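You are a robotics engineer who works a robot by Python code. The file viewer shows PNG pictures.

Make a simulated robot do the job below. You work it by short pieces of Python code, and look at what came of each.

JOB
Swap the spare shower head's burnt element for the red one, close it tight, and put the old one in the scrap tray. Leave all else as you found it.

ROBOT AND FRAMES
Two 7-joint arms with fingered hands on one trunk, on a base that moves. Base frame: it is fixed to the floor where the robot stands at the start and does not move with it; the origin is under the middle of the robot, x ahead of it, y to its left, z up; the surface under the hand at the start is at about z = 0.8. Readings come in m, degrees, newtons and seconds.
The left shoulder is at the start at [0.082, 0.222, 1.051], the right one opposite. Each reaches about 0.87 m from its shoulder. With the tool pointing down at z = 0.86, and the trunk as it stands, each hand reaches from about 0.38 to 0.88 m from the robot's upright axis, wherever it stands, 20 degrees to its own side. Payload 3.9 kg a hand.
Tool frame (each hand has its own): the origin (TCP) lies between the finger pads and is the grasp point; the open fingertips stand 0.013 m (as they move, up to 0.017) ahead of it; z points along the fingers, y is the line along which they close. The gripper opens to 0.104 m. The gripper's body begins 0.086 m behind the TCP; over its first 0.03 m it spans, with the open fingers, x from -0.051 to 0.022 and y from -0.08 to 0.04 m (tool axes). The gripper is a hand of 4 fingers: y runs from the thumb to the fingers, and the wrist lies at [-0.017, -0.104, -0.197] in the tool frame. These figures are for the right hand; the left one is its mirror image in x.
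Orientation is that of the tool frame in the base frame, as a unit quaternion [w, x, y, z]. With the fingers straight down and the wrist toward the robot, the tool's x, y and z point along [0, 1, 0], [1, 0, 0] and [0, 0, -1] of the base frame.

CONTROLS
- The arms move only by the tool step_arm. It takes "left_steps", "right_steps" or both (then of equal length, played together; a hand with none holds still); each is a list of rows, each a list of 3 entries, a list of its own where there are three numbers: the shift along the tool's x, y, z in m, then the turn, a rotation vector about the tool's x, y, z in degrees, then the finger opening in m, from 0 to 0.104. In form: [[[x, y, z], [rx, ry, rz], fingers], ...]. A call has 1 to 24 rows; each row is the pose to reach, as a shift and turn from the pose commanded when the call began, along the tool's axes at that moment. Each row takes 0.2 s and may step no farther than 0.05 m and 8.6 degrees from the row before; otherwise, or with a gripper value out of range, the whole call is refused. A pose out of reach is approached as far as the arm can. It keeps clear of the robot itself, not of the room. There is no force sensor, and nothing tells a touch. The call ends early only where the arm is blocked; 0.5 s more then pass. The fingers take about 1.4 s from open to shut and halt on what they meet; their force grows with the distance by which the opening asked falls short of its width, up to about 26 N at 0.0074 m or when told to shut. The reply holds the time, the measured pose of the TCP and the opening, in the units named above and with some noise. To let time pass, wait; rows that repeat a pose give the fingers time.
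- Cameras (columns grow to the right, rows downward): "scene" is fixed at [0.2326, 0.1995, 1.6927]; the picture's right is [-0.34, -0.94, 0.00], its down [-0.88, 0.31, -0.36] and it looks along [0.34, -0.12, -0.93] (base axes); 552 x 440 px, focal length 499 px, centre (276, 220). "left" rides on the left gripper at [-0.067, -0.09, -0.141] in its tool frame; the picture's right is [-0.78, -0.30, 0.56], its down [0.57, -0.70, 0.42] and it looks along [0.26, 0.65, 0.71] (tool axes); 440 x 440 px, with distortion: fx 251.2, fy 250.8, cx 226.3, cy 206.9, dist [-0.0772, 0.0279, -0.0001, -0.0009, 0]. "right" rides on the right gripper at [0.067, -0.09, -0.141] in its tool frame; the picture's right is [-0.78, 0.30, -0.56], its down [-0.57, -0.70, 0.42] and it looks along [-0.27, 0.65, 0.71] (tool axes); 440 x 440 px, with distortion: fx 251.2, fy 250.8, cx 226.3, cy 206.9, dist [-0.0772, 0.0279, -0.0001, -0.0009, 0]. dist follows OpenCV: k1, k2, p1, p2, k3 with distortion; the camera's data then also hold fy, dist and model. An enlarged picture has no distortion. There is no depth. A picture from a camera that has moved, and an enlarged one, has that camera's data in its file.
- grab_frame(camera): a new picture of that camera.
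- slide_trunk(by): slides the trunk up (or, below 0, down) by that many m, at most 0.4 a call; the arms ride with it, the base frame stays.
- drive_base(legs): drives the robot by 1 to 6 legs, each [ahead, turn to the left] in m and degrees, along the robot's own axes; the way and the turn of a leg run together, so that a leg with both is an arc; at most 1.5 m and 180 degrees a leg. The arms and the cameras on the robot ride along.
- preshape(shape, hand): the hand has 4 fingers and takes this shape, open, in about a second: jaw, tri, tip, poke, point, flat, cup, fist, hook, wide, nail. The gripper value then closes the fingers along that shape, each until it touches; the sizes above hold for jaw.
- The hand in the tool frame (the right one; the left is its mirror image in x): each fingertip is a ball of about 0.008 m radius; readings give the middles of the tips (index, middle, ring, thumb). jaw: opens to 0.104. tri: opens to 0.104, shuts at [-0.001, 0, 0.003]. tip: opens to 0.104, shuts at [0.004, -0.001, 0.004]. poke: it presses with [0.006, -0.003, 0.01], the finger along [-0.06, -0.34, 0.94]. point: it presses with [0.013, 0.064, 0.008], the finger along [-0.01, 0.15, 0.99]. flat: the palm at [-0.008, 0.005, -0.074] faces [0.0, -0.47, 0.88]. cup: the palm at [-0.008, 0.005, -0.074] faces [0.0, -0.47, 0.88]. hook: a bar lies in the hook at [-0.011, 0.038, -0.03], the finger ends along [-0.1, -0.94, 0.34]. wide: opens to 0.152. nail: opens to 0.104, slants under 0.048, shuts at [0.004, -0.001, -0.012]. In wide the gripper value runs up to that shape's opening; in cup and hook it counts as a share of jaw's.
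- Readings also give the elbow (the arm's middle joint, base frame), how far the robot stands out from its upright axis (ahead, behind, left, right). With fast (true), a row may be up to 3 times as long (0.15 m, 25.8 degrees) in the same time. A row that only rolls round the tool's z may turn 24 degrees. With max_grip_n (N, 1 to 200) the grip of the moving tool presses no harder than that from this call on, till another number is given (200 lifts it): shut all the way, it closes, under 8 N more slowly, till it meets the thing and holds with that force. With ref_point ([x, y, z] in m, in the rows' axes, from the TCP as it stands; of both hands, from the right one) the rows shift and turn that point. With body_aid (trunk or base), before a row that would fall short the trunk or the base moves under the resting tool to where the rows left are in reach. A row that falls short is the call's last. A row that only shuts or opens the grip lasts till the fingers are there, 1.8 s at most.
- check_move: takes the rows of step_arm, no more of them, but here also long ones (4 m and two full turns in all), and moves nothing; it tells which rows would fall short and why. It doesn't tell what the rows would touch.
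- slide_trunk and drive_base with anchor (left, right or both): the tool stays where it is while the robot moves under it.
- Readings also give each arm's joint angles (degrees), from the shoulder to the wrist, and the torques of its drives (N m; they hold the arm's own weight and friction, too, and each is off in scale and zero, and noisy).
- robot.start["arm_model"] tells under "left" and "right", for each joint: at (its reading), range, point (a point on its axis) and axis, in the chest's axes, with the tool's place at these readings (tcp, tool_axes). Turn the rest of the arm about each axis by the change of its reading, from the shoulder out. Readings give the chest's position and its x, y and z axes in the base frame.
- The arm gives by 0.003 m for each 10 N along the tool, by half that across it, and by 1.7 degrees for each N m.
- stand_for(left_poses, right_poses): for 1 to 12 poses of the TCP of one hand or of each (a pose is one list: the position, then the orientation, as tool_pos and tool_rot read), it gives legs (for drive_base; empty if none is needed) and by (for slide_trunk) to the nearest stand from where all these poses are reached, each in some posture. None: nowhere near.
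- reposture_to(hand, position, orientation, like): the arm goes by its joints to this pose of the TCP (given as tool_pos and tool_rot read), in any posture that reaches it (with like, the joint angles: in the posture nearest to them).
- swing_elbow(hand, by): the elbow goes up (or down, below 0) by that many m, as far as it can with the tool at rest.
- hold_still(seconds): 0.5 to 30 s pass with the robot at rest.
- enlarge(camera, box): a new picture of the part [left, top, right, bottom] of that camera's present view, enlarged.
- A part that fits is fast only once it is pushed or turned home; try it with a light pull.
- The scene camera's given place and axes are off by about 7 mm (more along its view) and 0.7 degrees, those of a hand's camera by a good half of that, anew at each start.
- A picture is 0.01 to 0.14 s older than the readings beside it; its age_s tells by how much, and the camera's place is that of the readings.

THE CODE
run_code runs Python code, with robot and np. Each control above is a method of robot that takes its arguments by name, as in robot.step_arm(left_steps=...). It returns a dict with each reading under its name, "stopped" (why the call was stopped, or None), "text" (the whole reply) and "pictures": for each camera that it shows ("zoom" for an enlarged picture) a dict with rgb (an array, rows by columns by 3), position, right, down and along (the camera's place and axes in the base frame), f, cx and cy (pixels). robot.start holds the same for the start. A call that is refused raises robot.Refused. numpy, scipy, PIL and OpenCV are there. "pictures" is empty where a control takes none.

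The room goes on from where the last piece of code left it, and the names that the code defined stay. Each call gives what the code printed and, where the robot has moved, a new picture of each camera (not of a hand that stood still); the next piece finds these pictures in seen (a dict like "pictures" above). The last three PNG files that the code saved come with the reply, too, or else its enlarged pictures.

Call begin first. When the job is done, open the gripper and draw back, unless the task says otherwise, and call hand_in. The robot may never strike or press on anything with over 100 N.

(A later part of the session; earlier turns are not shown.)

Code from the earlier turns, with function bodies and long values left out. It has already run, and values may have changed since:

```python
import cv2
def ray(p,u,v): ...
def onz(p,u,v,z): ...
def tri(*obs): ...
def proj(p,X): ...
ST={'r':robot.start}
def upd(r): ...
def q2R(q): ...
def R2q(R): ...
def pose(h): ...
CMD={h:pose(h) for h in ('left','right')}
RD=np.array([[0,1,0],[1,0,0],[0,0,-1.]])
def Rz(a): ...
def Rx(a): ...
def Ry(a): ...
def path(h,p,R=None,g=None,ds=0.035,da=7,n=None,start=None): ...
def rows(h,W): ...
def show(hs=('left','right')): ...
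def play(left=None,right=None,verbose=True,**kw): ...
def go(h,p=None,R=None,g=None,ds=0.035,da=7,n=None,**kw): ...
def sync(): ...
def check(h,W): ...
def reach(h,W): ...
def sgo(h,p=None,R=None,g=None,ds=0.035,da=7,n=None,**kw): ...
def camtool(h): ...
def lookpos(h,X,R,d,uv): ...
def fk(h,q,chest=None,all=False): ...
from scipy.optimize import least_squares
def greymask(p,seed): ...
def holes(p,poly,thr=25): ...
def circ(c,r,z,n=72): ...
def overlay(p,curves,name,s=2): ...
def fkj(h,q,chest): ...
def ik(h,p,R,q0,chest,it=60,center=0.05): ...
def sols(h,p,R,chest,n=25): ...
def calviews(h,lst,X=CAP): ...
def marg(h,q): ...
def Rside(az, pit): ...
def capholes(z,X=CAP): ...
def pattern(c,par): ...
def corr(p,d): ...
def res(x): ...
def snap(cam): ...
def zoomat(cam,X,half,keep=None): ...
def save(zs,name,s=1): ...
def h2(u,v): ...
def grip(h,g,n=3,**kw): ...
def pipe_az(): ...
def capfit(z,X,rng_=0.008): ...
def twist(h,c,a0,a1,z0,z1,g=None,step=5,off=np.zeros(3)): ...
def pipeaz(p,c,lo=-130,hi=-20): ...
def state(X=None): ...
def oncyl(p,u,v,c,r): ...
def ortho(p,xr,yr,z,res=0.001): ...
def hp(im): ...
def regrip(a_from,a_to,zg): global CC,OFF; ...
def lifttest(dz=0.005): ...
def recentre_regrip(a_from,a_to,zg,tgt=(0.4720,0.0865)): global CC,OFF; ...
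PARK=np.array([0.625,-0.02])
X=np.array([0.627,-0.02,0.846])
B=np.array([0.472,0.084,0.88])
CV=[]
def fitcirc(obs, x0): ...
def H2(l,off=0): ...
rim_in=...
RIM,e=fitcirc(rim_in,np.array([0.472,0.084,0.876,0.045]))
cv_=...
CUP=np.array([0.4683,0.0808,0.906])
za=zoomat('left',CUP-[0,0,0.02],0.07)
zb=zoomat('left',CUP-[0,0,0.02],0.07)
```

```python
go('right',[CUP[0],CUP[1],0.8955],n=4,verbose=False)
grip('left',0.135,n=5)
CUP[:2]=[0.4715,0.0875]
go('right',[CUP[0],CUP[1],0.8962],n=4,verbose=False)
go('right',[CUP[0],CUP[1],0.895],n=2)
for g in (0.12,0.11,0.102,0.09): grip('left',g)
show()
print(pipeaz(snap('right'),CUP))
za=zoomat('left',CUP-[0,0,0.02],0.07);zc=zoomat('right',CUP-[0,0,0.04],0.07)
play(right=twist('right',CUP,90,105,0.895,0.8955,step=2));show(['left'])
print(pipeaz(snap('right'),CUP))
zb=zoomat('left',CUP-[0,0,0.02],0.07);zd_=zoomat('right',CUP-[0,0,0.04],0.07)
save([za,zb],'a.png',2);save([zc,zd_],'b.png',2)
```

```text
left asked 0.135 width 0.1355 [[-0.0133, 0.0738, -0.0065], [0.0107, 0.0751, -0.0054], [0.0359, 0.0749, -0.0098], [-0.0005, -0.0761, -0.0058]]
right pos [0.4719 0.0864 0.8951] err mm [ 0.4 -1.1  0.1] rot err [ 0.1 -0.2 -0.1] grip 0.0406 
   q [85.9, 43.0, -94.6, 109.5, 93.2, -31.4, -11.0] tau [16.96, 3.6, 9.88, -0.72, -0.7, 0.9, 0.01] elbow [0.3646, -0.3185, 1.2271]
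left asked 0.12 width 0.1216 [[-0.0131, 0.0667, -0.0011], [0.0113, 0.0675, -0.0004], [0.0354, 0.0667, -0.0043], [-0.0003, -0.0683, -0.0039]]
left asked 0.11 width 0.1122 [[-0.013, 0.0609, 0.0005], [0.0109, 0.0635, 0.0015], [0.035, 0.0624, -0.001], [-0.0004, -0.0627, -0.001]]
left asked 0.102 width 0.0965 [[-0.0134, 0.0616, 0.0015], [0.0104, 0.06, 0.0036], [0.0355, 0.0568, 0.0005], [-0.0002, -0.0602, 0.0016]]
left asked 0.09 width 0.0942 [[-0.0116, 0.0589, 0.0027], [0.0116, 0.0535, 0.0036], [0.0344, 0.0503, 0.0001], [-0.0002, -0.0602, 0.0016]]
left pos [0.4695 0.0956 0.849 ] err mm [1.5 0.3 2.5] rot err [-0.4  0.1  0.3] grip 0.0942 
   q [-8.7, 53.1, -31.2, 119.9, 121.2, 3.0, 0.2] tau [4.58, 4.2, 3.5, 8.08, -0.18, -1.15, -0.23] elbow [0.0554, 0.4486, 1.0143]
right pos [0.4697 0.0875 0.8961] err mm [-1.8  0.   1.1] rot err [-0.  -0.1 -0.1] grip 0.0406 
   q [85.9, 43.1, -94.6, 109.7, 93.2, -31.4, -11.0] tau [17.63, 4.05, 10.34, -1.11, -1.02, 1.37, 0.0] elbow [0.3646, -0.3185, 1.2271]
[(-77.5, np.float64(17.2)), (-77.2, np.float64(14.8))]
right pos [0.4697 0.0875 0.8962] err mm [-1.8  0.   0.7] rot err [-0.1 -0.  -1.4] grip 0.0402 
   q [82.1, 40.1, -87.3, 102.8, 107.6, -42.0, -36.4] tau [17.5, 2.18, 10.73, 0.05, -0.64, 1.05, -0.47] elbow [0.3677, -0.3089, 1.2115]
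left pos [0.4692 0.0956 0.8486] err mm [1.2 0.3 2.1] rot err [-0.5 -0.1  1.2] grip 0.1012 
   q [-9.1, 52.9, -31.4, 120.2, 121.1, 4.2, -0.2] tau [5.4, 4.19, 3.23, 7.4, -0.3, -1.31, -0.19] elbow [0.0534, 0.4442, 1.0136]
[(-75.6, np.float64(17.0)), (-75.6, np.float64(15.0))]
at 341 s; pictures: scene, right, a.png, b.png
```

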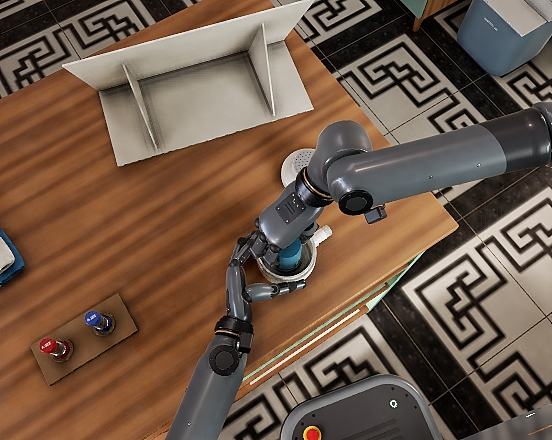

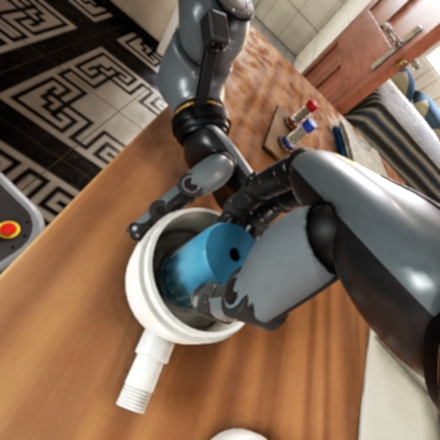

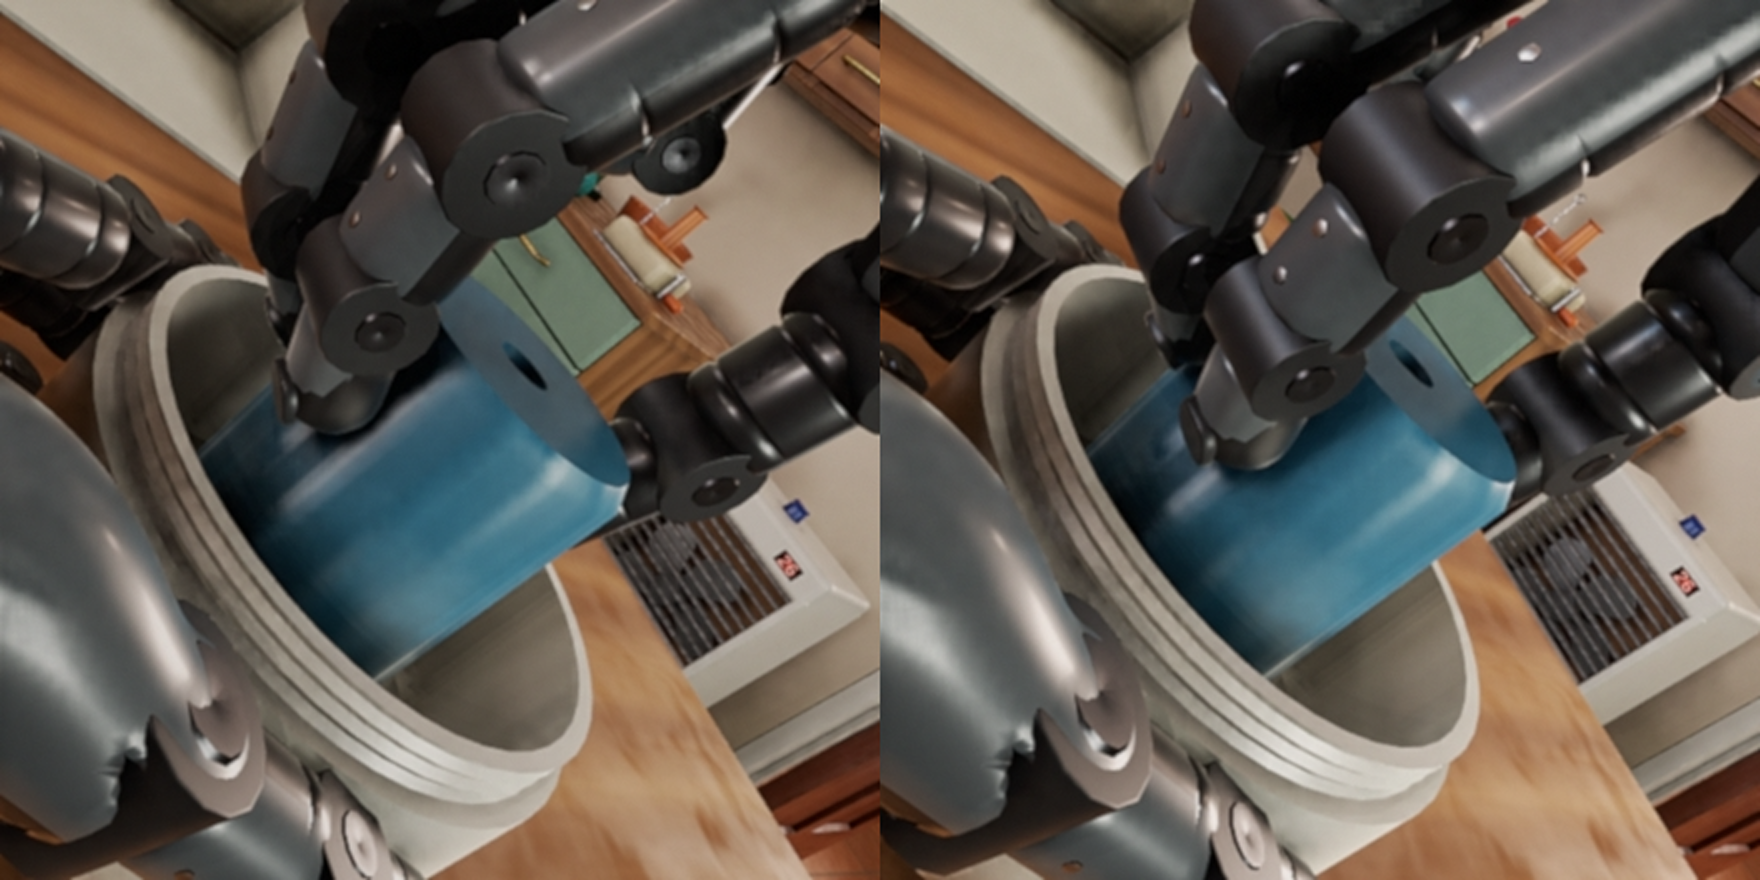

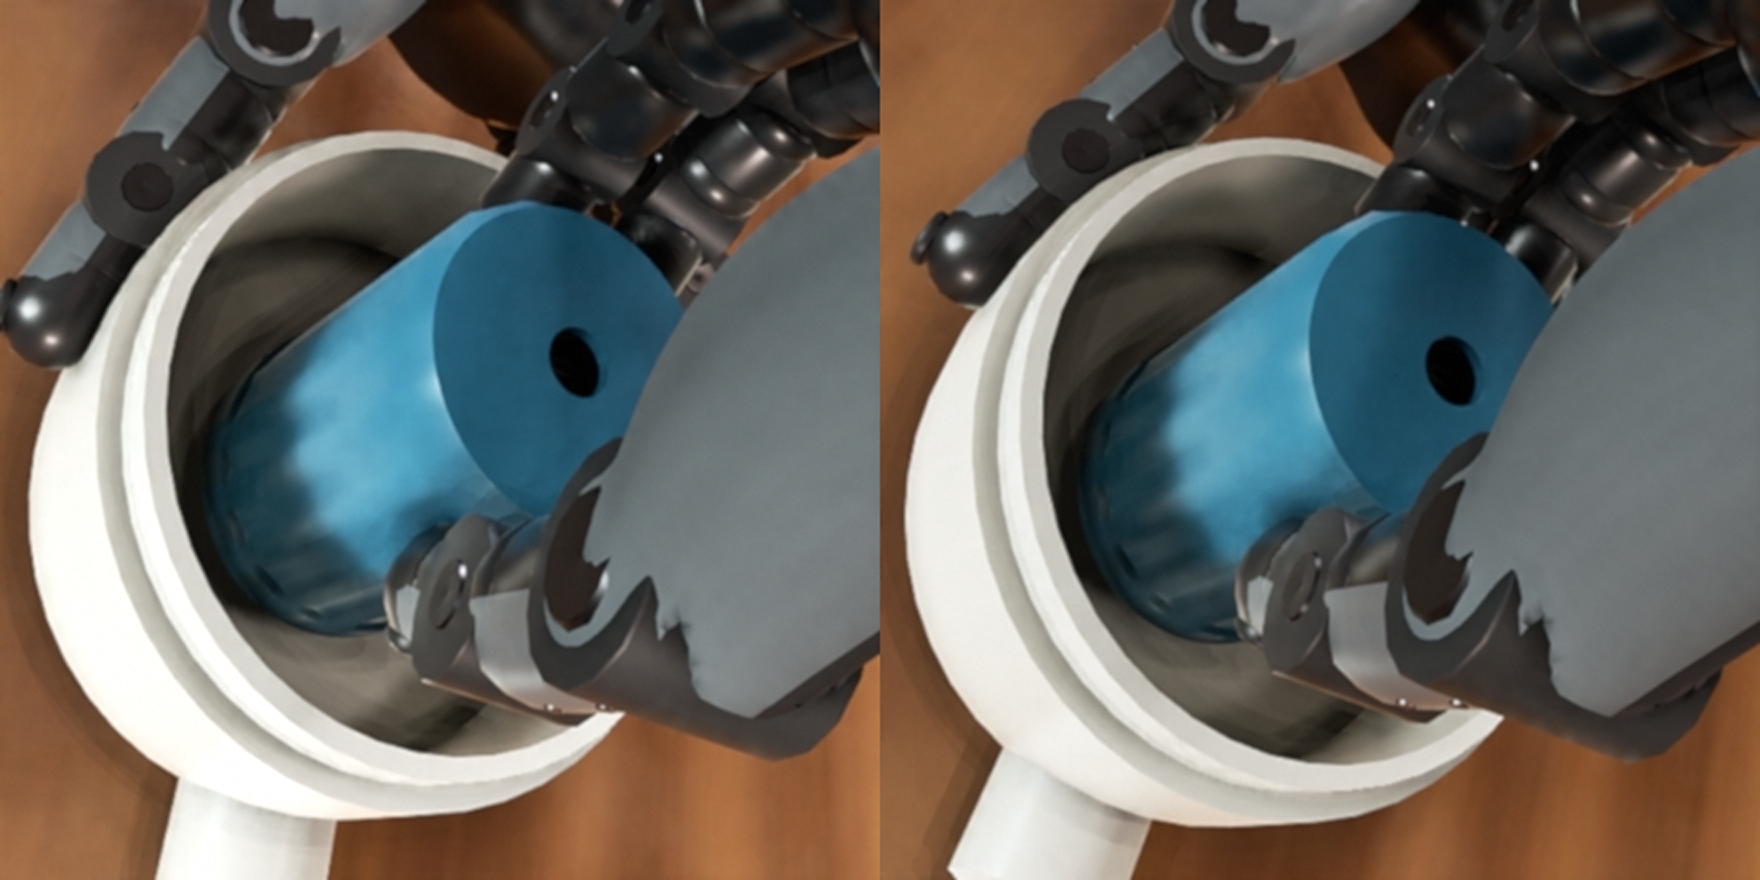

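```python
play(right=twist('right',CUP,105,101,0.8955,0.8955,step=2));show(['left'])
def wrench(h,t0):
    q=ST['r'][h+'_joint angles'];p,R,J,P=fkj(h,q,np.zeros(3))
    dt=np.array(ST['r'][h+'_joint torques'])-t0
    Wt=1/np.array([0.5,0.5,0.4,0.4,0.1,0.1,0.07])
    A=J.T*Wt[:,None];reg=np.diag([1/30]*3+[1/0.5]*3)
    return np.linalg.lstsq(np.vstack([A,reg]),np.r_[dt*Wt,np.zeros(6)],rcond=None)[0].round(2)
T0={h:np.array(ST['r'][h+'_joint torques']) for h in CMD}
ims=[zoomat('left',CUP-[0,0,0.02],0.07)]
for z in (0.901,0.905,0.909):
    go('right',[CUP[0],CUP[1],z],n=4,verbose=False)
    print(z,'R',np.round((pose('right')[0]-CMD['right'][0])*1000,1),wrench('right',T0['right']),'L',np.round((pose('left')[0]-CMD['left'][0])*1000,1),wrench('left',T0['left']))
    ims.append(zoomat('left',CUP-[0,0,0.02],0.07))
save(ims,'a.png')
```

```text
right pos [0.4702 0.0873 0.8957] err mm [-1.3 -0.2  0.2] rot err [-0.   0.1 -0.9] grip 0.0399 
   q [82.8, 41.0, -88.8, 104.6, 105.0, -39.3, -30.9] tau [18.14, 3.05, 11.39, -0.47, -1.1, 1.65, -0.47] elbow [0.3668, -0.3149, 1.2111]
left pos [0.4697 0.096  0.8487] err mm [1.7 0.7 2.2] rot err [-0.6 -0.   1.2] grip 0.1013 
   q [-8.9, 53.0, -31.4, 120.1, 121.2, 4.1, -0.1] tau [5.24, 4.15, 2.53, 8.65, -0.23, -1.53, -0.26] elbow [0.055, 0.4424, 1.0148]
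0.901 R [-1.6 -1.4 -3.6] [ 0.69 -0.22  7.67 -0.39  0.42  0.28] L [3.8 1.9 3.9] [ 1.28  0.62 -4.12  0.04 -0.03 -0.21]
0.905 R [-0.4 -0.2  0.3] [-1.9  -4.5  -0.06 -0.05  0.5  -0.17] L [ 0.3 -0.6  1.6] [ 2.23  5.   -1.81 -0.24 -0.16  0.1 ]
0.909 R [-0.1  0.1  0.6] [-2.08 -4.36  0.88 -0.12  0.36 -0.26] L [ 0.2 -0.6  1.3] [ 1.7   5.23 -1.27 -0.31 -0.1   0.26]
at 346 s; pictures: scene, right, a.png
```

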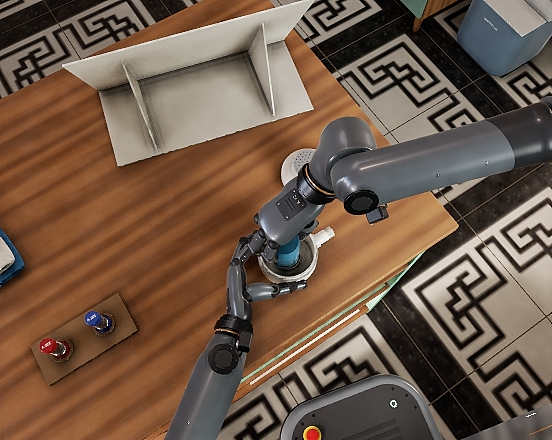

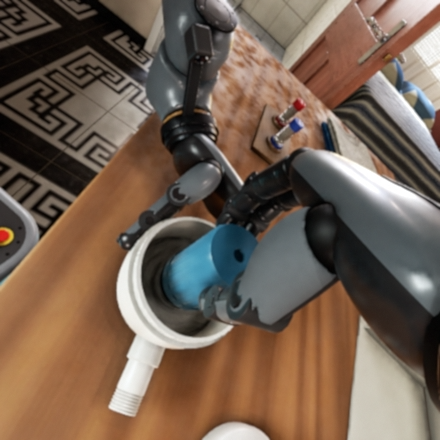

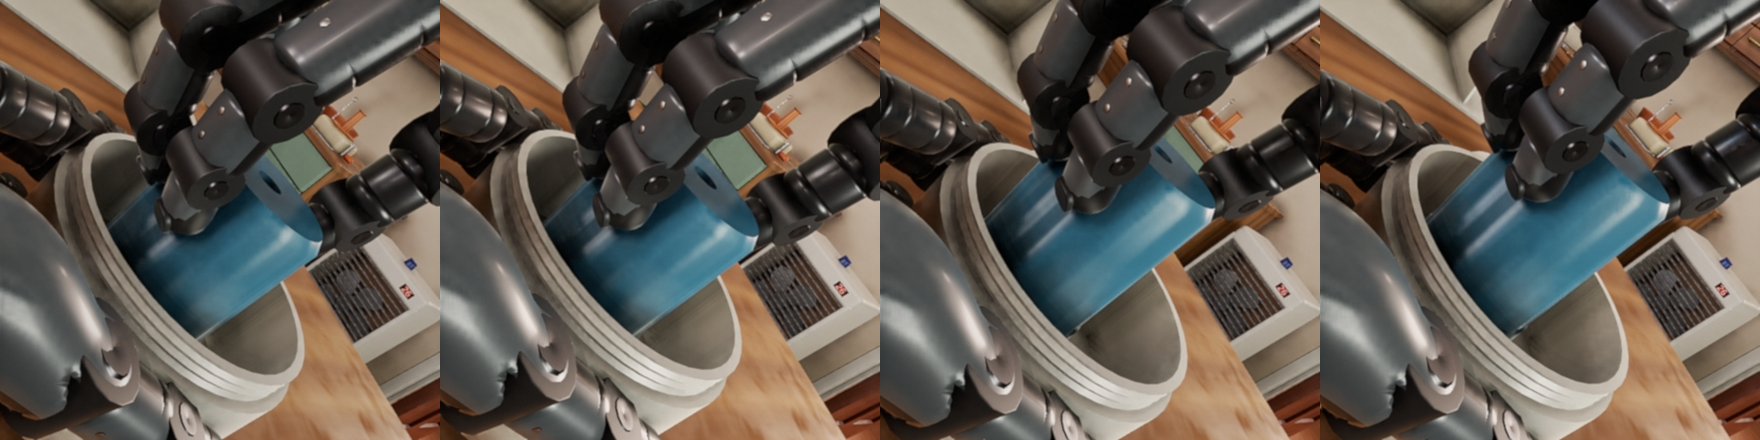

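```python
def sample(img,uv):
    uv=uv.astype(np.float32);return cv2.remap(img,uv[None,:,0],uv[None,:,1],cv2.INTER_LINEAR,borderValue=np.nan)[0]
def ringscore(z,g,c,r,zz,dr=0.0007,sign=1):
    a=sample(g,proj(z,circ(c,r+dr,zz,180)));b=sample(g,proj(z,circ(c,r-dr,zz,180)))
    d=np.nan_to_num(sign*(a-b));return np.tanh(np.clip(d,0,None)/40).mean()
def rimfit(z,c0,zz=0.875,r=0.0462,rng_=0.012,sign=1,chan=None,dr=0.0007):
    g=cv2.cvtColor(z['rgb'],cv2.COLOR_RGB2GRAY).astype(np.float32) if chan is None else chan(z['rgb'].astype(np.float32)).astype(np.float32)
    c=np.array(c0[:2],float)
    for R_,st in ((rng_,0.001),(0.001,0.0002)):
        gs=np.arange(-R_,R_+1e-9,st);cs=[c+[a,b] for a in gs for b in gs]
        sc=[ringscore(z,g,x,r,zz,dr,sign) for x in cs];c=cs[int(np.argmax(sc))]
    return c,round(float(max(sc)),2)
for z in CV: print(z['cam'],[rimfit(z,RIM,r=r,rng_=0.003) for r in (0.0456,0.046,0.0464)])
zr=zoomat('right',CUP-[0,0,0.03],0.075);zl=zoomat('left',CUP-[0,0,0.02],0.07);zs=zoomat('scene',CUP-[0,0,0.03],0.07)
for z in (zr,zl,zs): print(z['cam'],rimfit(z,CUP,r=0.046))
c=rimfit(zr,CUP,r=0.046)[0];p=pose('right')[0]
cv_=[circ(p,0.023,p[2]+0.0105),circ(p,0.0255,p[2]+0.0105-0.069),circ(c,0.046,0.875)]
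save([overlay(z,cv_,'a.png') for z in (zr,zl)],'a.png')
```

```text
right [(array([0.4698, 0.0799]), 0.89), (array([0.4698, 0.0797]), 0.88), (array([0.4696, 0.0795]), 0.84)]
right [(array([0.4682, 0.0817]), 0.76), (array([0.468 , 0.0817]), 0.73), (array([0.468 , 0.0813]), 0.65)]
scene [(array([0.4678, 0.0811]), 0.9), (array([0.4676, 0.0811]), 0.94), (array([0.4678, 0.0809]), 0.93)]
left [(array([0.4698, 0.0797]), 0.62), (array([0.47  , 0.0797]), 0.71), (array([0.4702, 0.0797]), 0.73)]
right (array([0.4707, 0.0823]), 0.66)
left (array([0.4685, 0.0829]), 0.68)
scene (array([0.4695, 0.0835]), 0.59)
at 346 s; pictures: a.png
```

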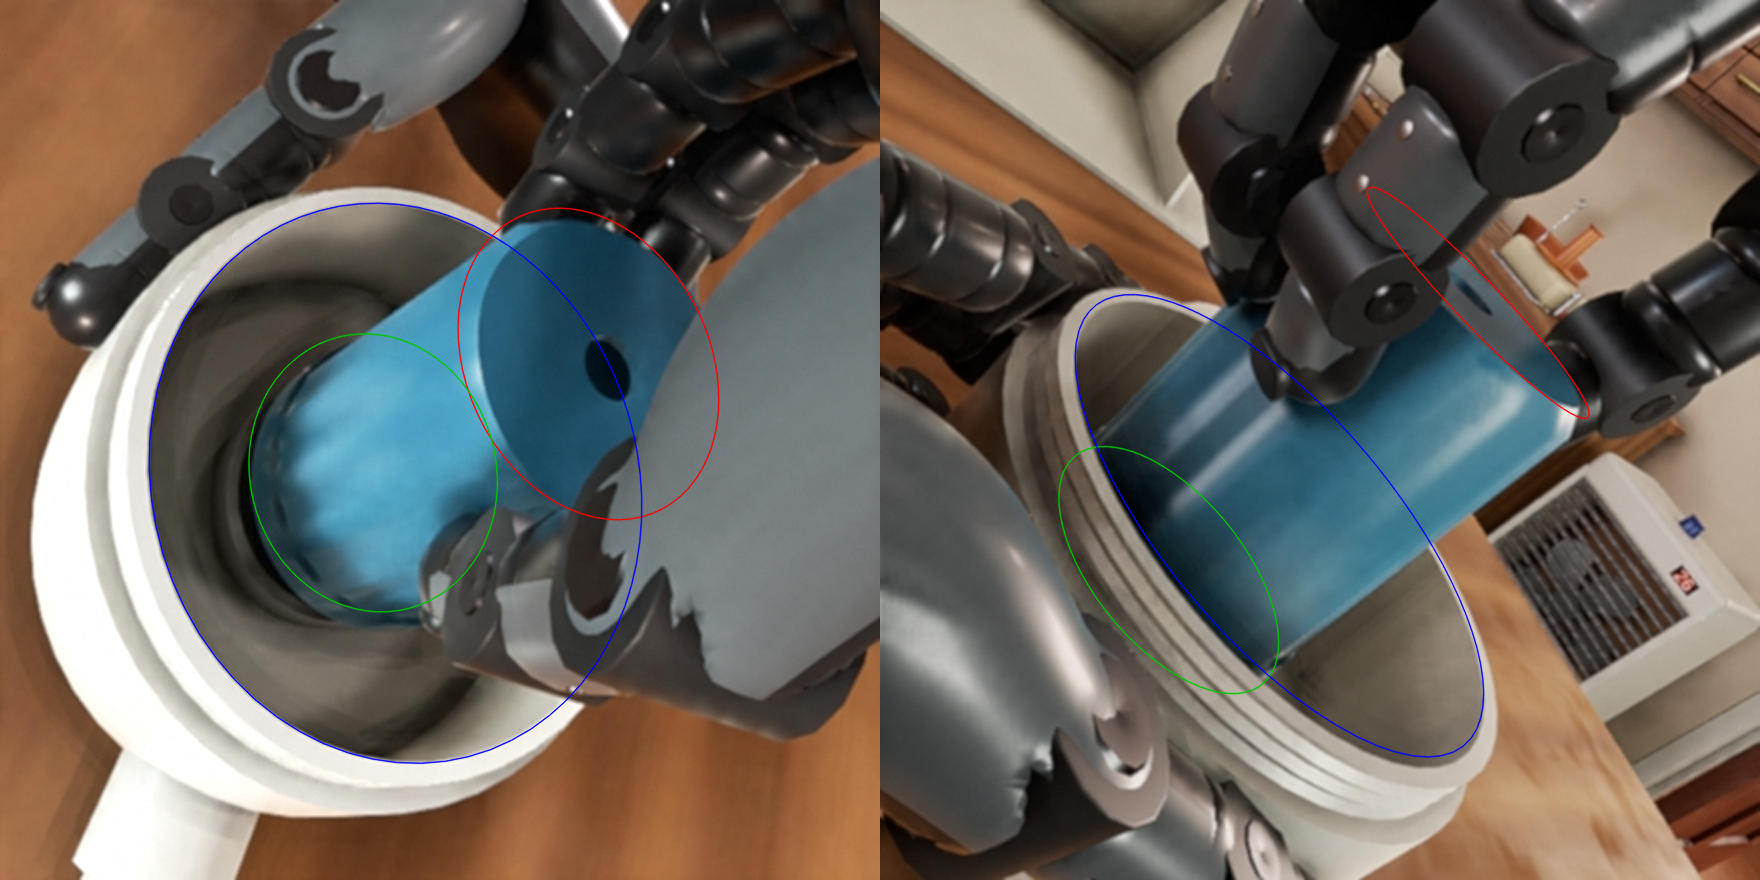

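```python
go('right',[0.4692,0.0845,0.912],n=3,verbose=False)
go('right',[0.4692,0.0845,0.95],ds=0.005,verbose=False)
za=zoomat('left',[0.47,0.083,0.89],0.07)
go('right',[0.4692,0.0845,0.995],ds=0.006)
zb=zoomat('left',[0.47,0.083,0.91],0.09)
save([za,zb],'a.png',2)
```

```text
right pos [0.4684 0.0838 0.9957] err mm [-0.8 -0.7  0.7] rot err [ 0.3 -0.2  0. ] grip 0.04 
   q [90.2, 46.9, -81.7, 108.9, 113.7, -47.2, -29.7] tau [17.25, 4.35, 9.77, -1.67, -0.41, 0.62, 0.05] elbow [0.3578, -0.3267, 1.2598]
at 351 s; pictures: scene, right, left, a.png
```

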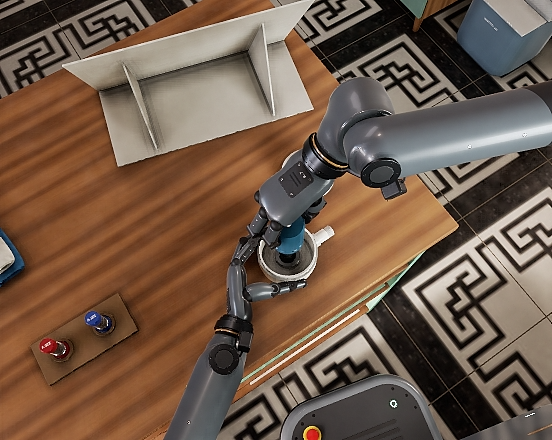

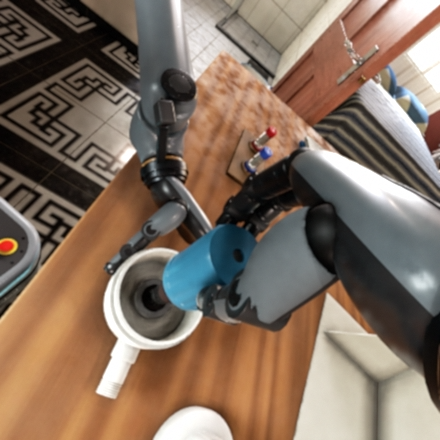

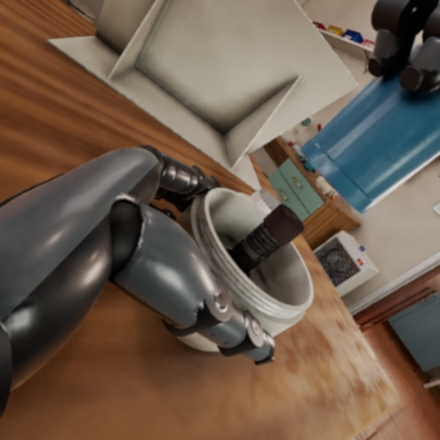

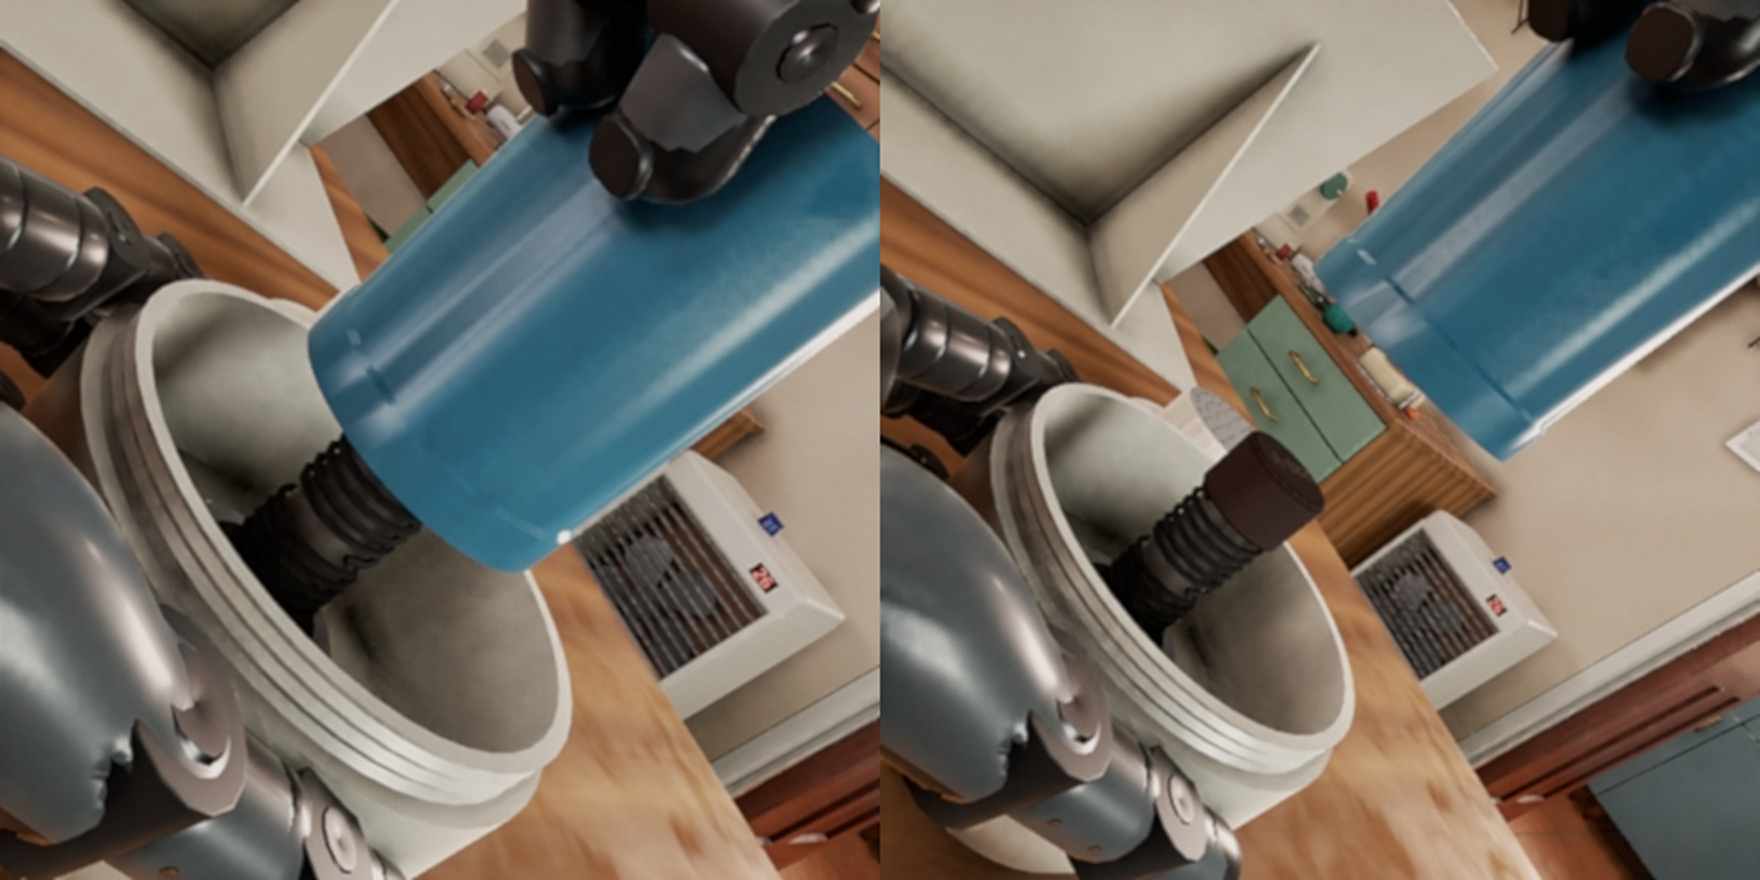

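```python
p=pose('right')[0];zl=zoomat('left',p-[0,0,0.03],0.07);zr=zoomat('right',p-[0,0,0.03],0.06)
cv_=[circ(p,0.023,p[2]+0.0105),circ(p,0.026,p[2]+0.0105-0.069)]
save([overlay(z,cv_,'a.png') for z in (zr,zl)],'a.png')
CUPP=np.array([0.53,-0.125])
sgo('right',[CUPP[0],CUPP[1],0.99],Rz(90)@RD,ds=0.02,verbose=False)
sgo('right',[CUPP[0],CUPP[1],0.875],ds=0.015)
zs=zoomat('scene',[0.47,0.083,0.87],0.06);save([zs],'b.png',2)
```

```text
right pos [ 0.5282 -0.1255  0.8745] err mm [-1.8 -0.5 -0.5] rot err [ 0.1 -0.1  0.1] grip 0.0404 
   q [71.4, 66.1, -84.1, 103.8, 117.9, -44.5, -55.0] tau [17.35, 5.9, 9.3, 0.04, -0.26, 0.43, 0.09] elbow [0.2922, -0.4277, 1.2143]
at 356 s; pictures: scene, right, a.png, b.png
```

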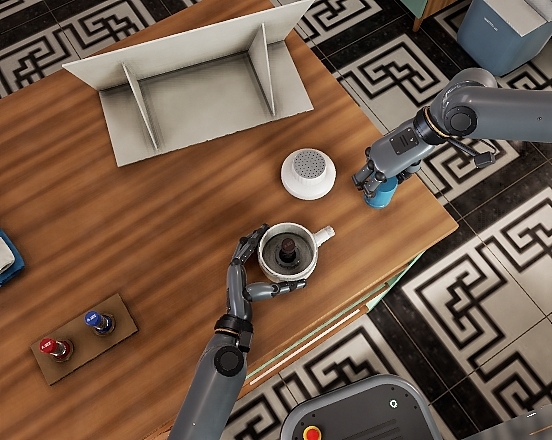

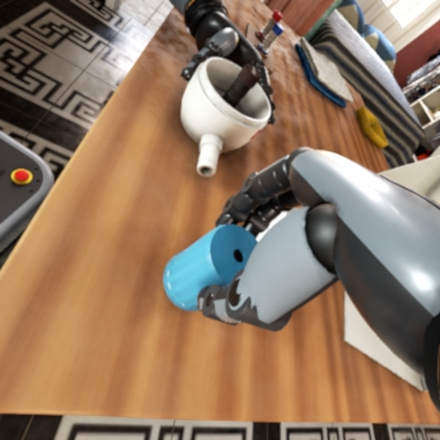

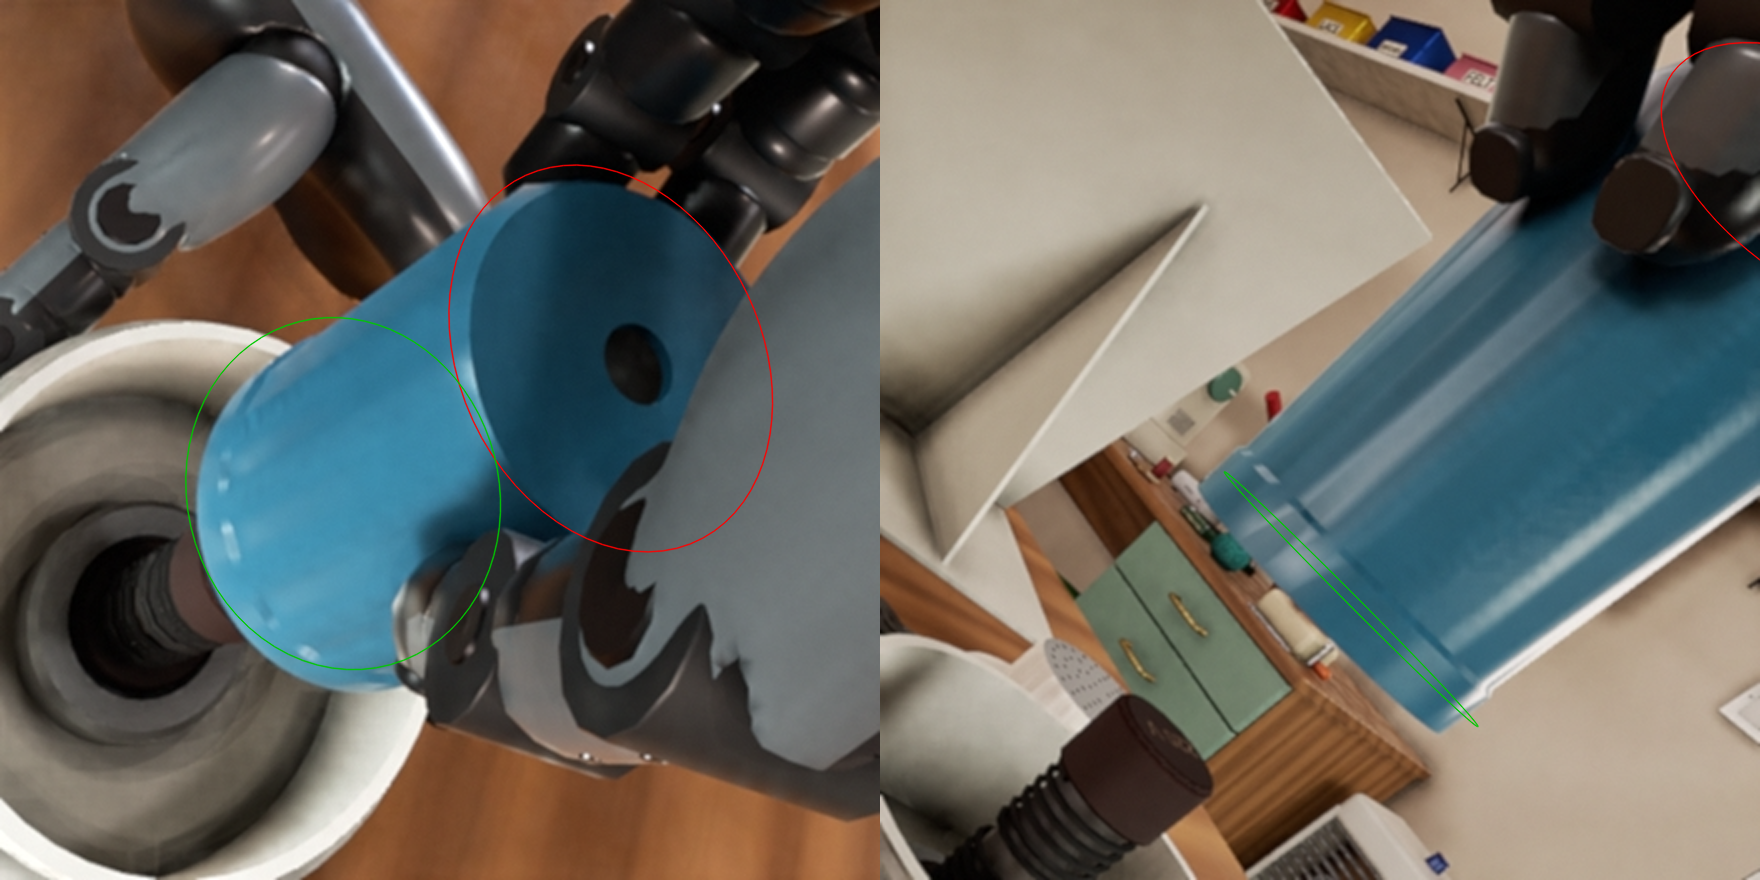

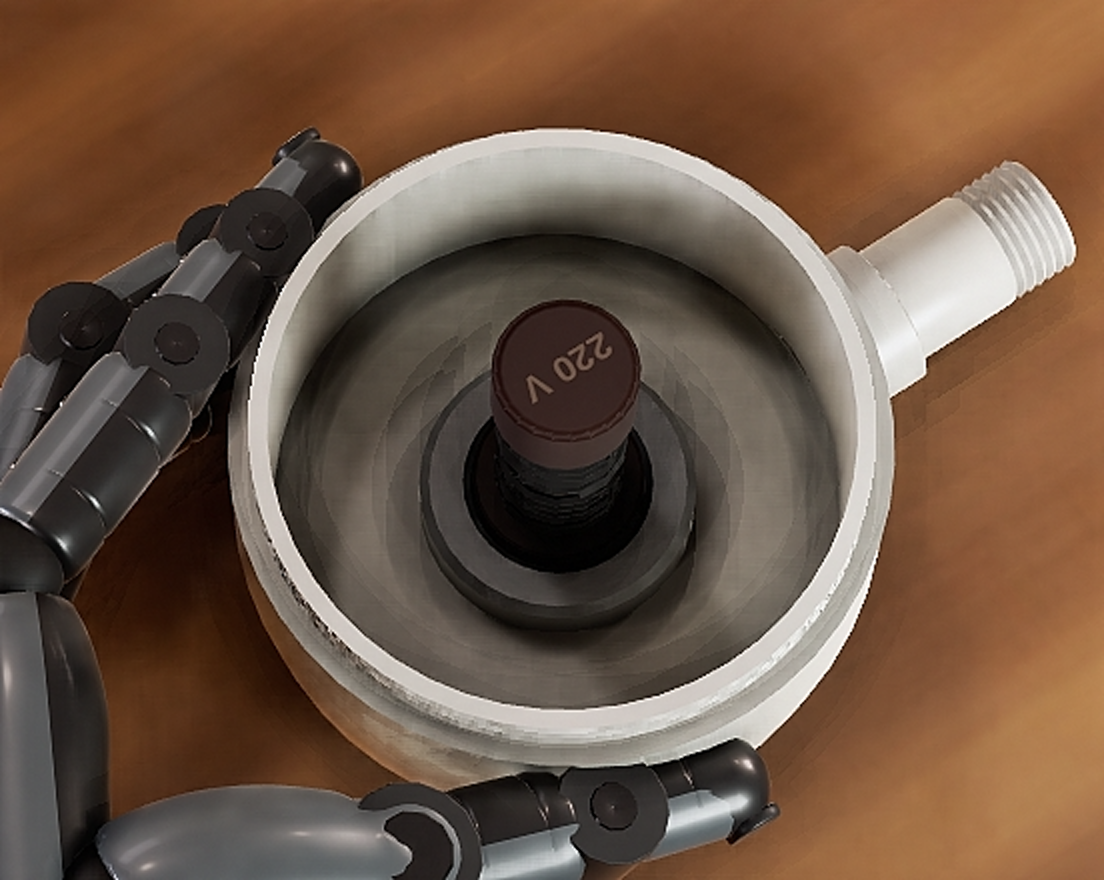

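```python
go('right',[CUPP[0],CUPP[1],0.866],n=3,verbose=False)
T0={h:np.array(ST['r'][h+'_joint torques']) for h in CMD}
def probe(h,p,n=3):
    go(h,p,n=n,verbose=False)
    print(np.round(p,4),'err',np.round((pose(h)[0]-CMD[h][0])*1000,1),'fk',fk(h,ST['r'][h+'_joint angles'])[0],'W',wrench(h,T0[h]),'w',ST['r'][h+'_grip_width'])
for z in (0.863,0.861,0.8595): probe('right',[CUPP[0],CUPP[1],z])
```

```text
[ 0.53  -0.125  0.863] err [-0.5 -0.8 -0.6] fk [ 0.5276 -0.125   0.8609] W [ 1.47  0.41 -1.4   0.06  0.27  0.18] w 0.0402
[ 0.53  -0.125  0.861] err [-1.5 -0.5  0.7] fk [ 0.5283 -0.1253  0.8599] W [ 0.11 -0.1  -0.17 -0.    0.13  0.06] w 0.0397
[ 0.53   -0.125   0.8595] err [-0.2 -1.4  1.3] fk [ 0.5281 -0.1247  0.8588] W [-0.41  0.19 -3.53  0.09 -0.    0.02] w 0.04
at 361 s; pictures: scene, right
```

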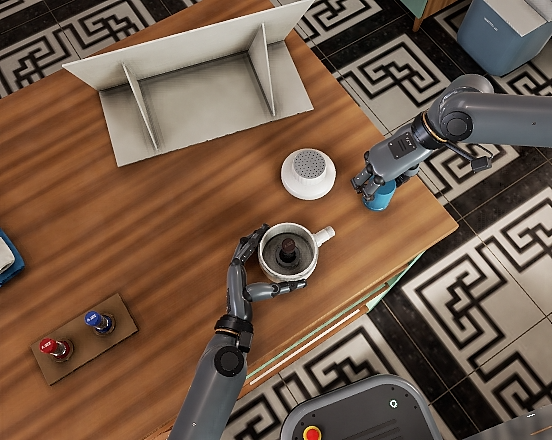

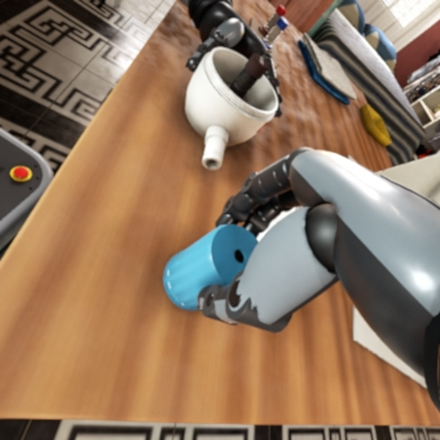

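```python
grip('right',0.052,n=3);grip('right',0.074,n=3)
sgo('right',[CUPP[0],CUPP[1],0.90],ds=0.01,verbose=False)
sgo('right',[CUPP[0],CUPP[1],0.97],ds=0.025,verbose=False)
B=np.array([0.47,0.083,0.87])
OV=[]
for az,pit,d,uv in [(100,0,0.22,(110,270)),(55,0,0.23,(110,310))]:
    R=Rz(az)@Ry(pit)@RD;p=lookpos('right',B,R,d,uv);print(p)
    sgo('right',p,R,verbose=False);upd(robot.hold_still(seconds=0.6))
    zoomat('right',B,0.065,OV)
zoomat('scene',B,0.06,OV);zoomat('left',B+[0,0,0.01],0.06,OV)
for z in OV: print(z['cam'],rimfit(z,B,r=0.046))
save(OV[:2],'a.png',2);save(OV[2:],'b.png',2)
```

```text
right asked 0.052 width 0.052 [[0.0103, 0.0343, 0.0036], [-0.0111, 0.033, 0.0044], [-0.0305, -0.0073, -0.0538], [0.0004, -0.0353, 0.0036]]
right asked 0.074 width 0.0736 [[0.0106, 0.0441, 0.0035], [-0.0109, 0.0448, 0.0036], [-0.0305, -0.0073, -0.0538], [-0.0005, -0.0457, 0.0023]]
[0.5221 0.1168 0.9381]
[0.5284 0.098  0.9523]
right (array([0.4716, 0.0784]), 0.71)
right (array([0.4712, 0.0792]), 0.59)
scene (array([0.4712, 0.0792]), 0.78)
left (array([0.4708, 0.0776]), 0.64)
at 372 s; pictures: scene, right, a.png, b.png
```

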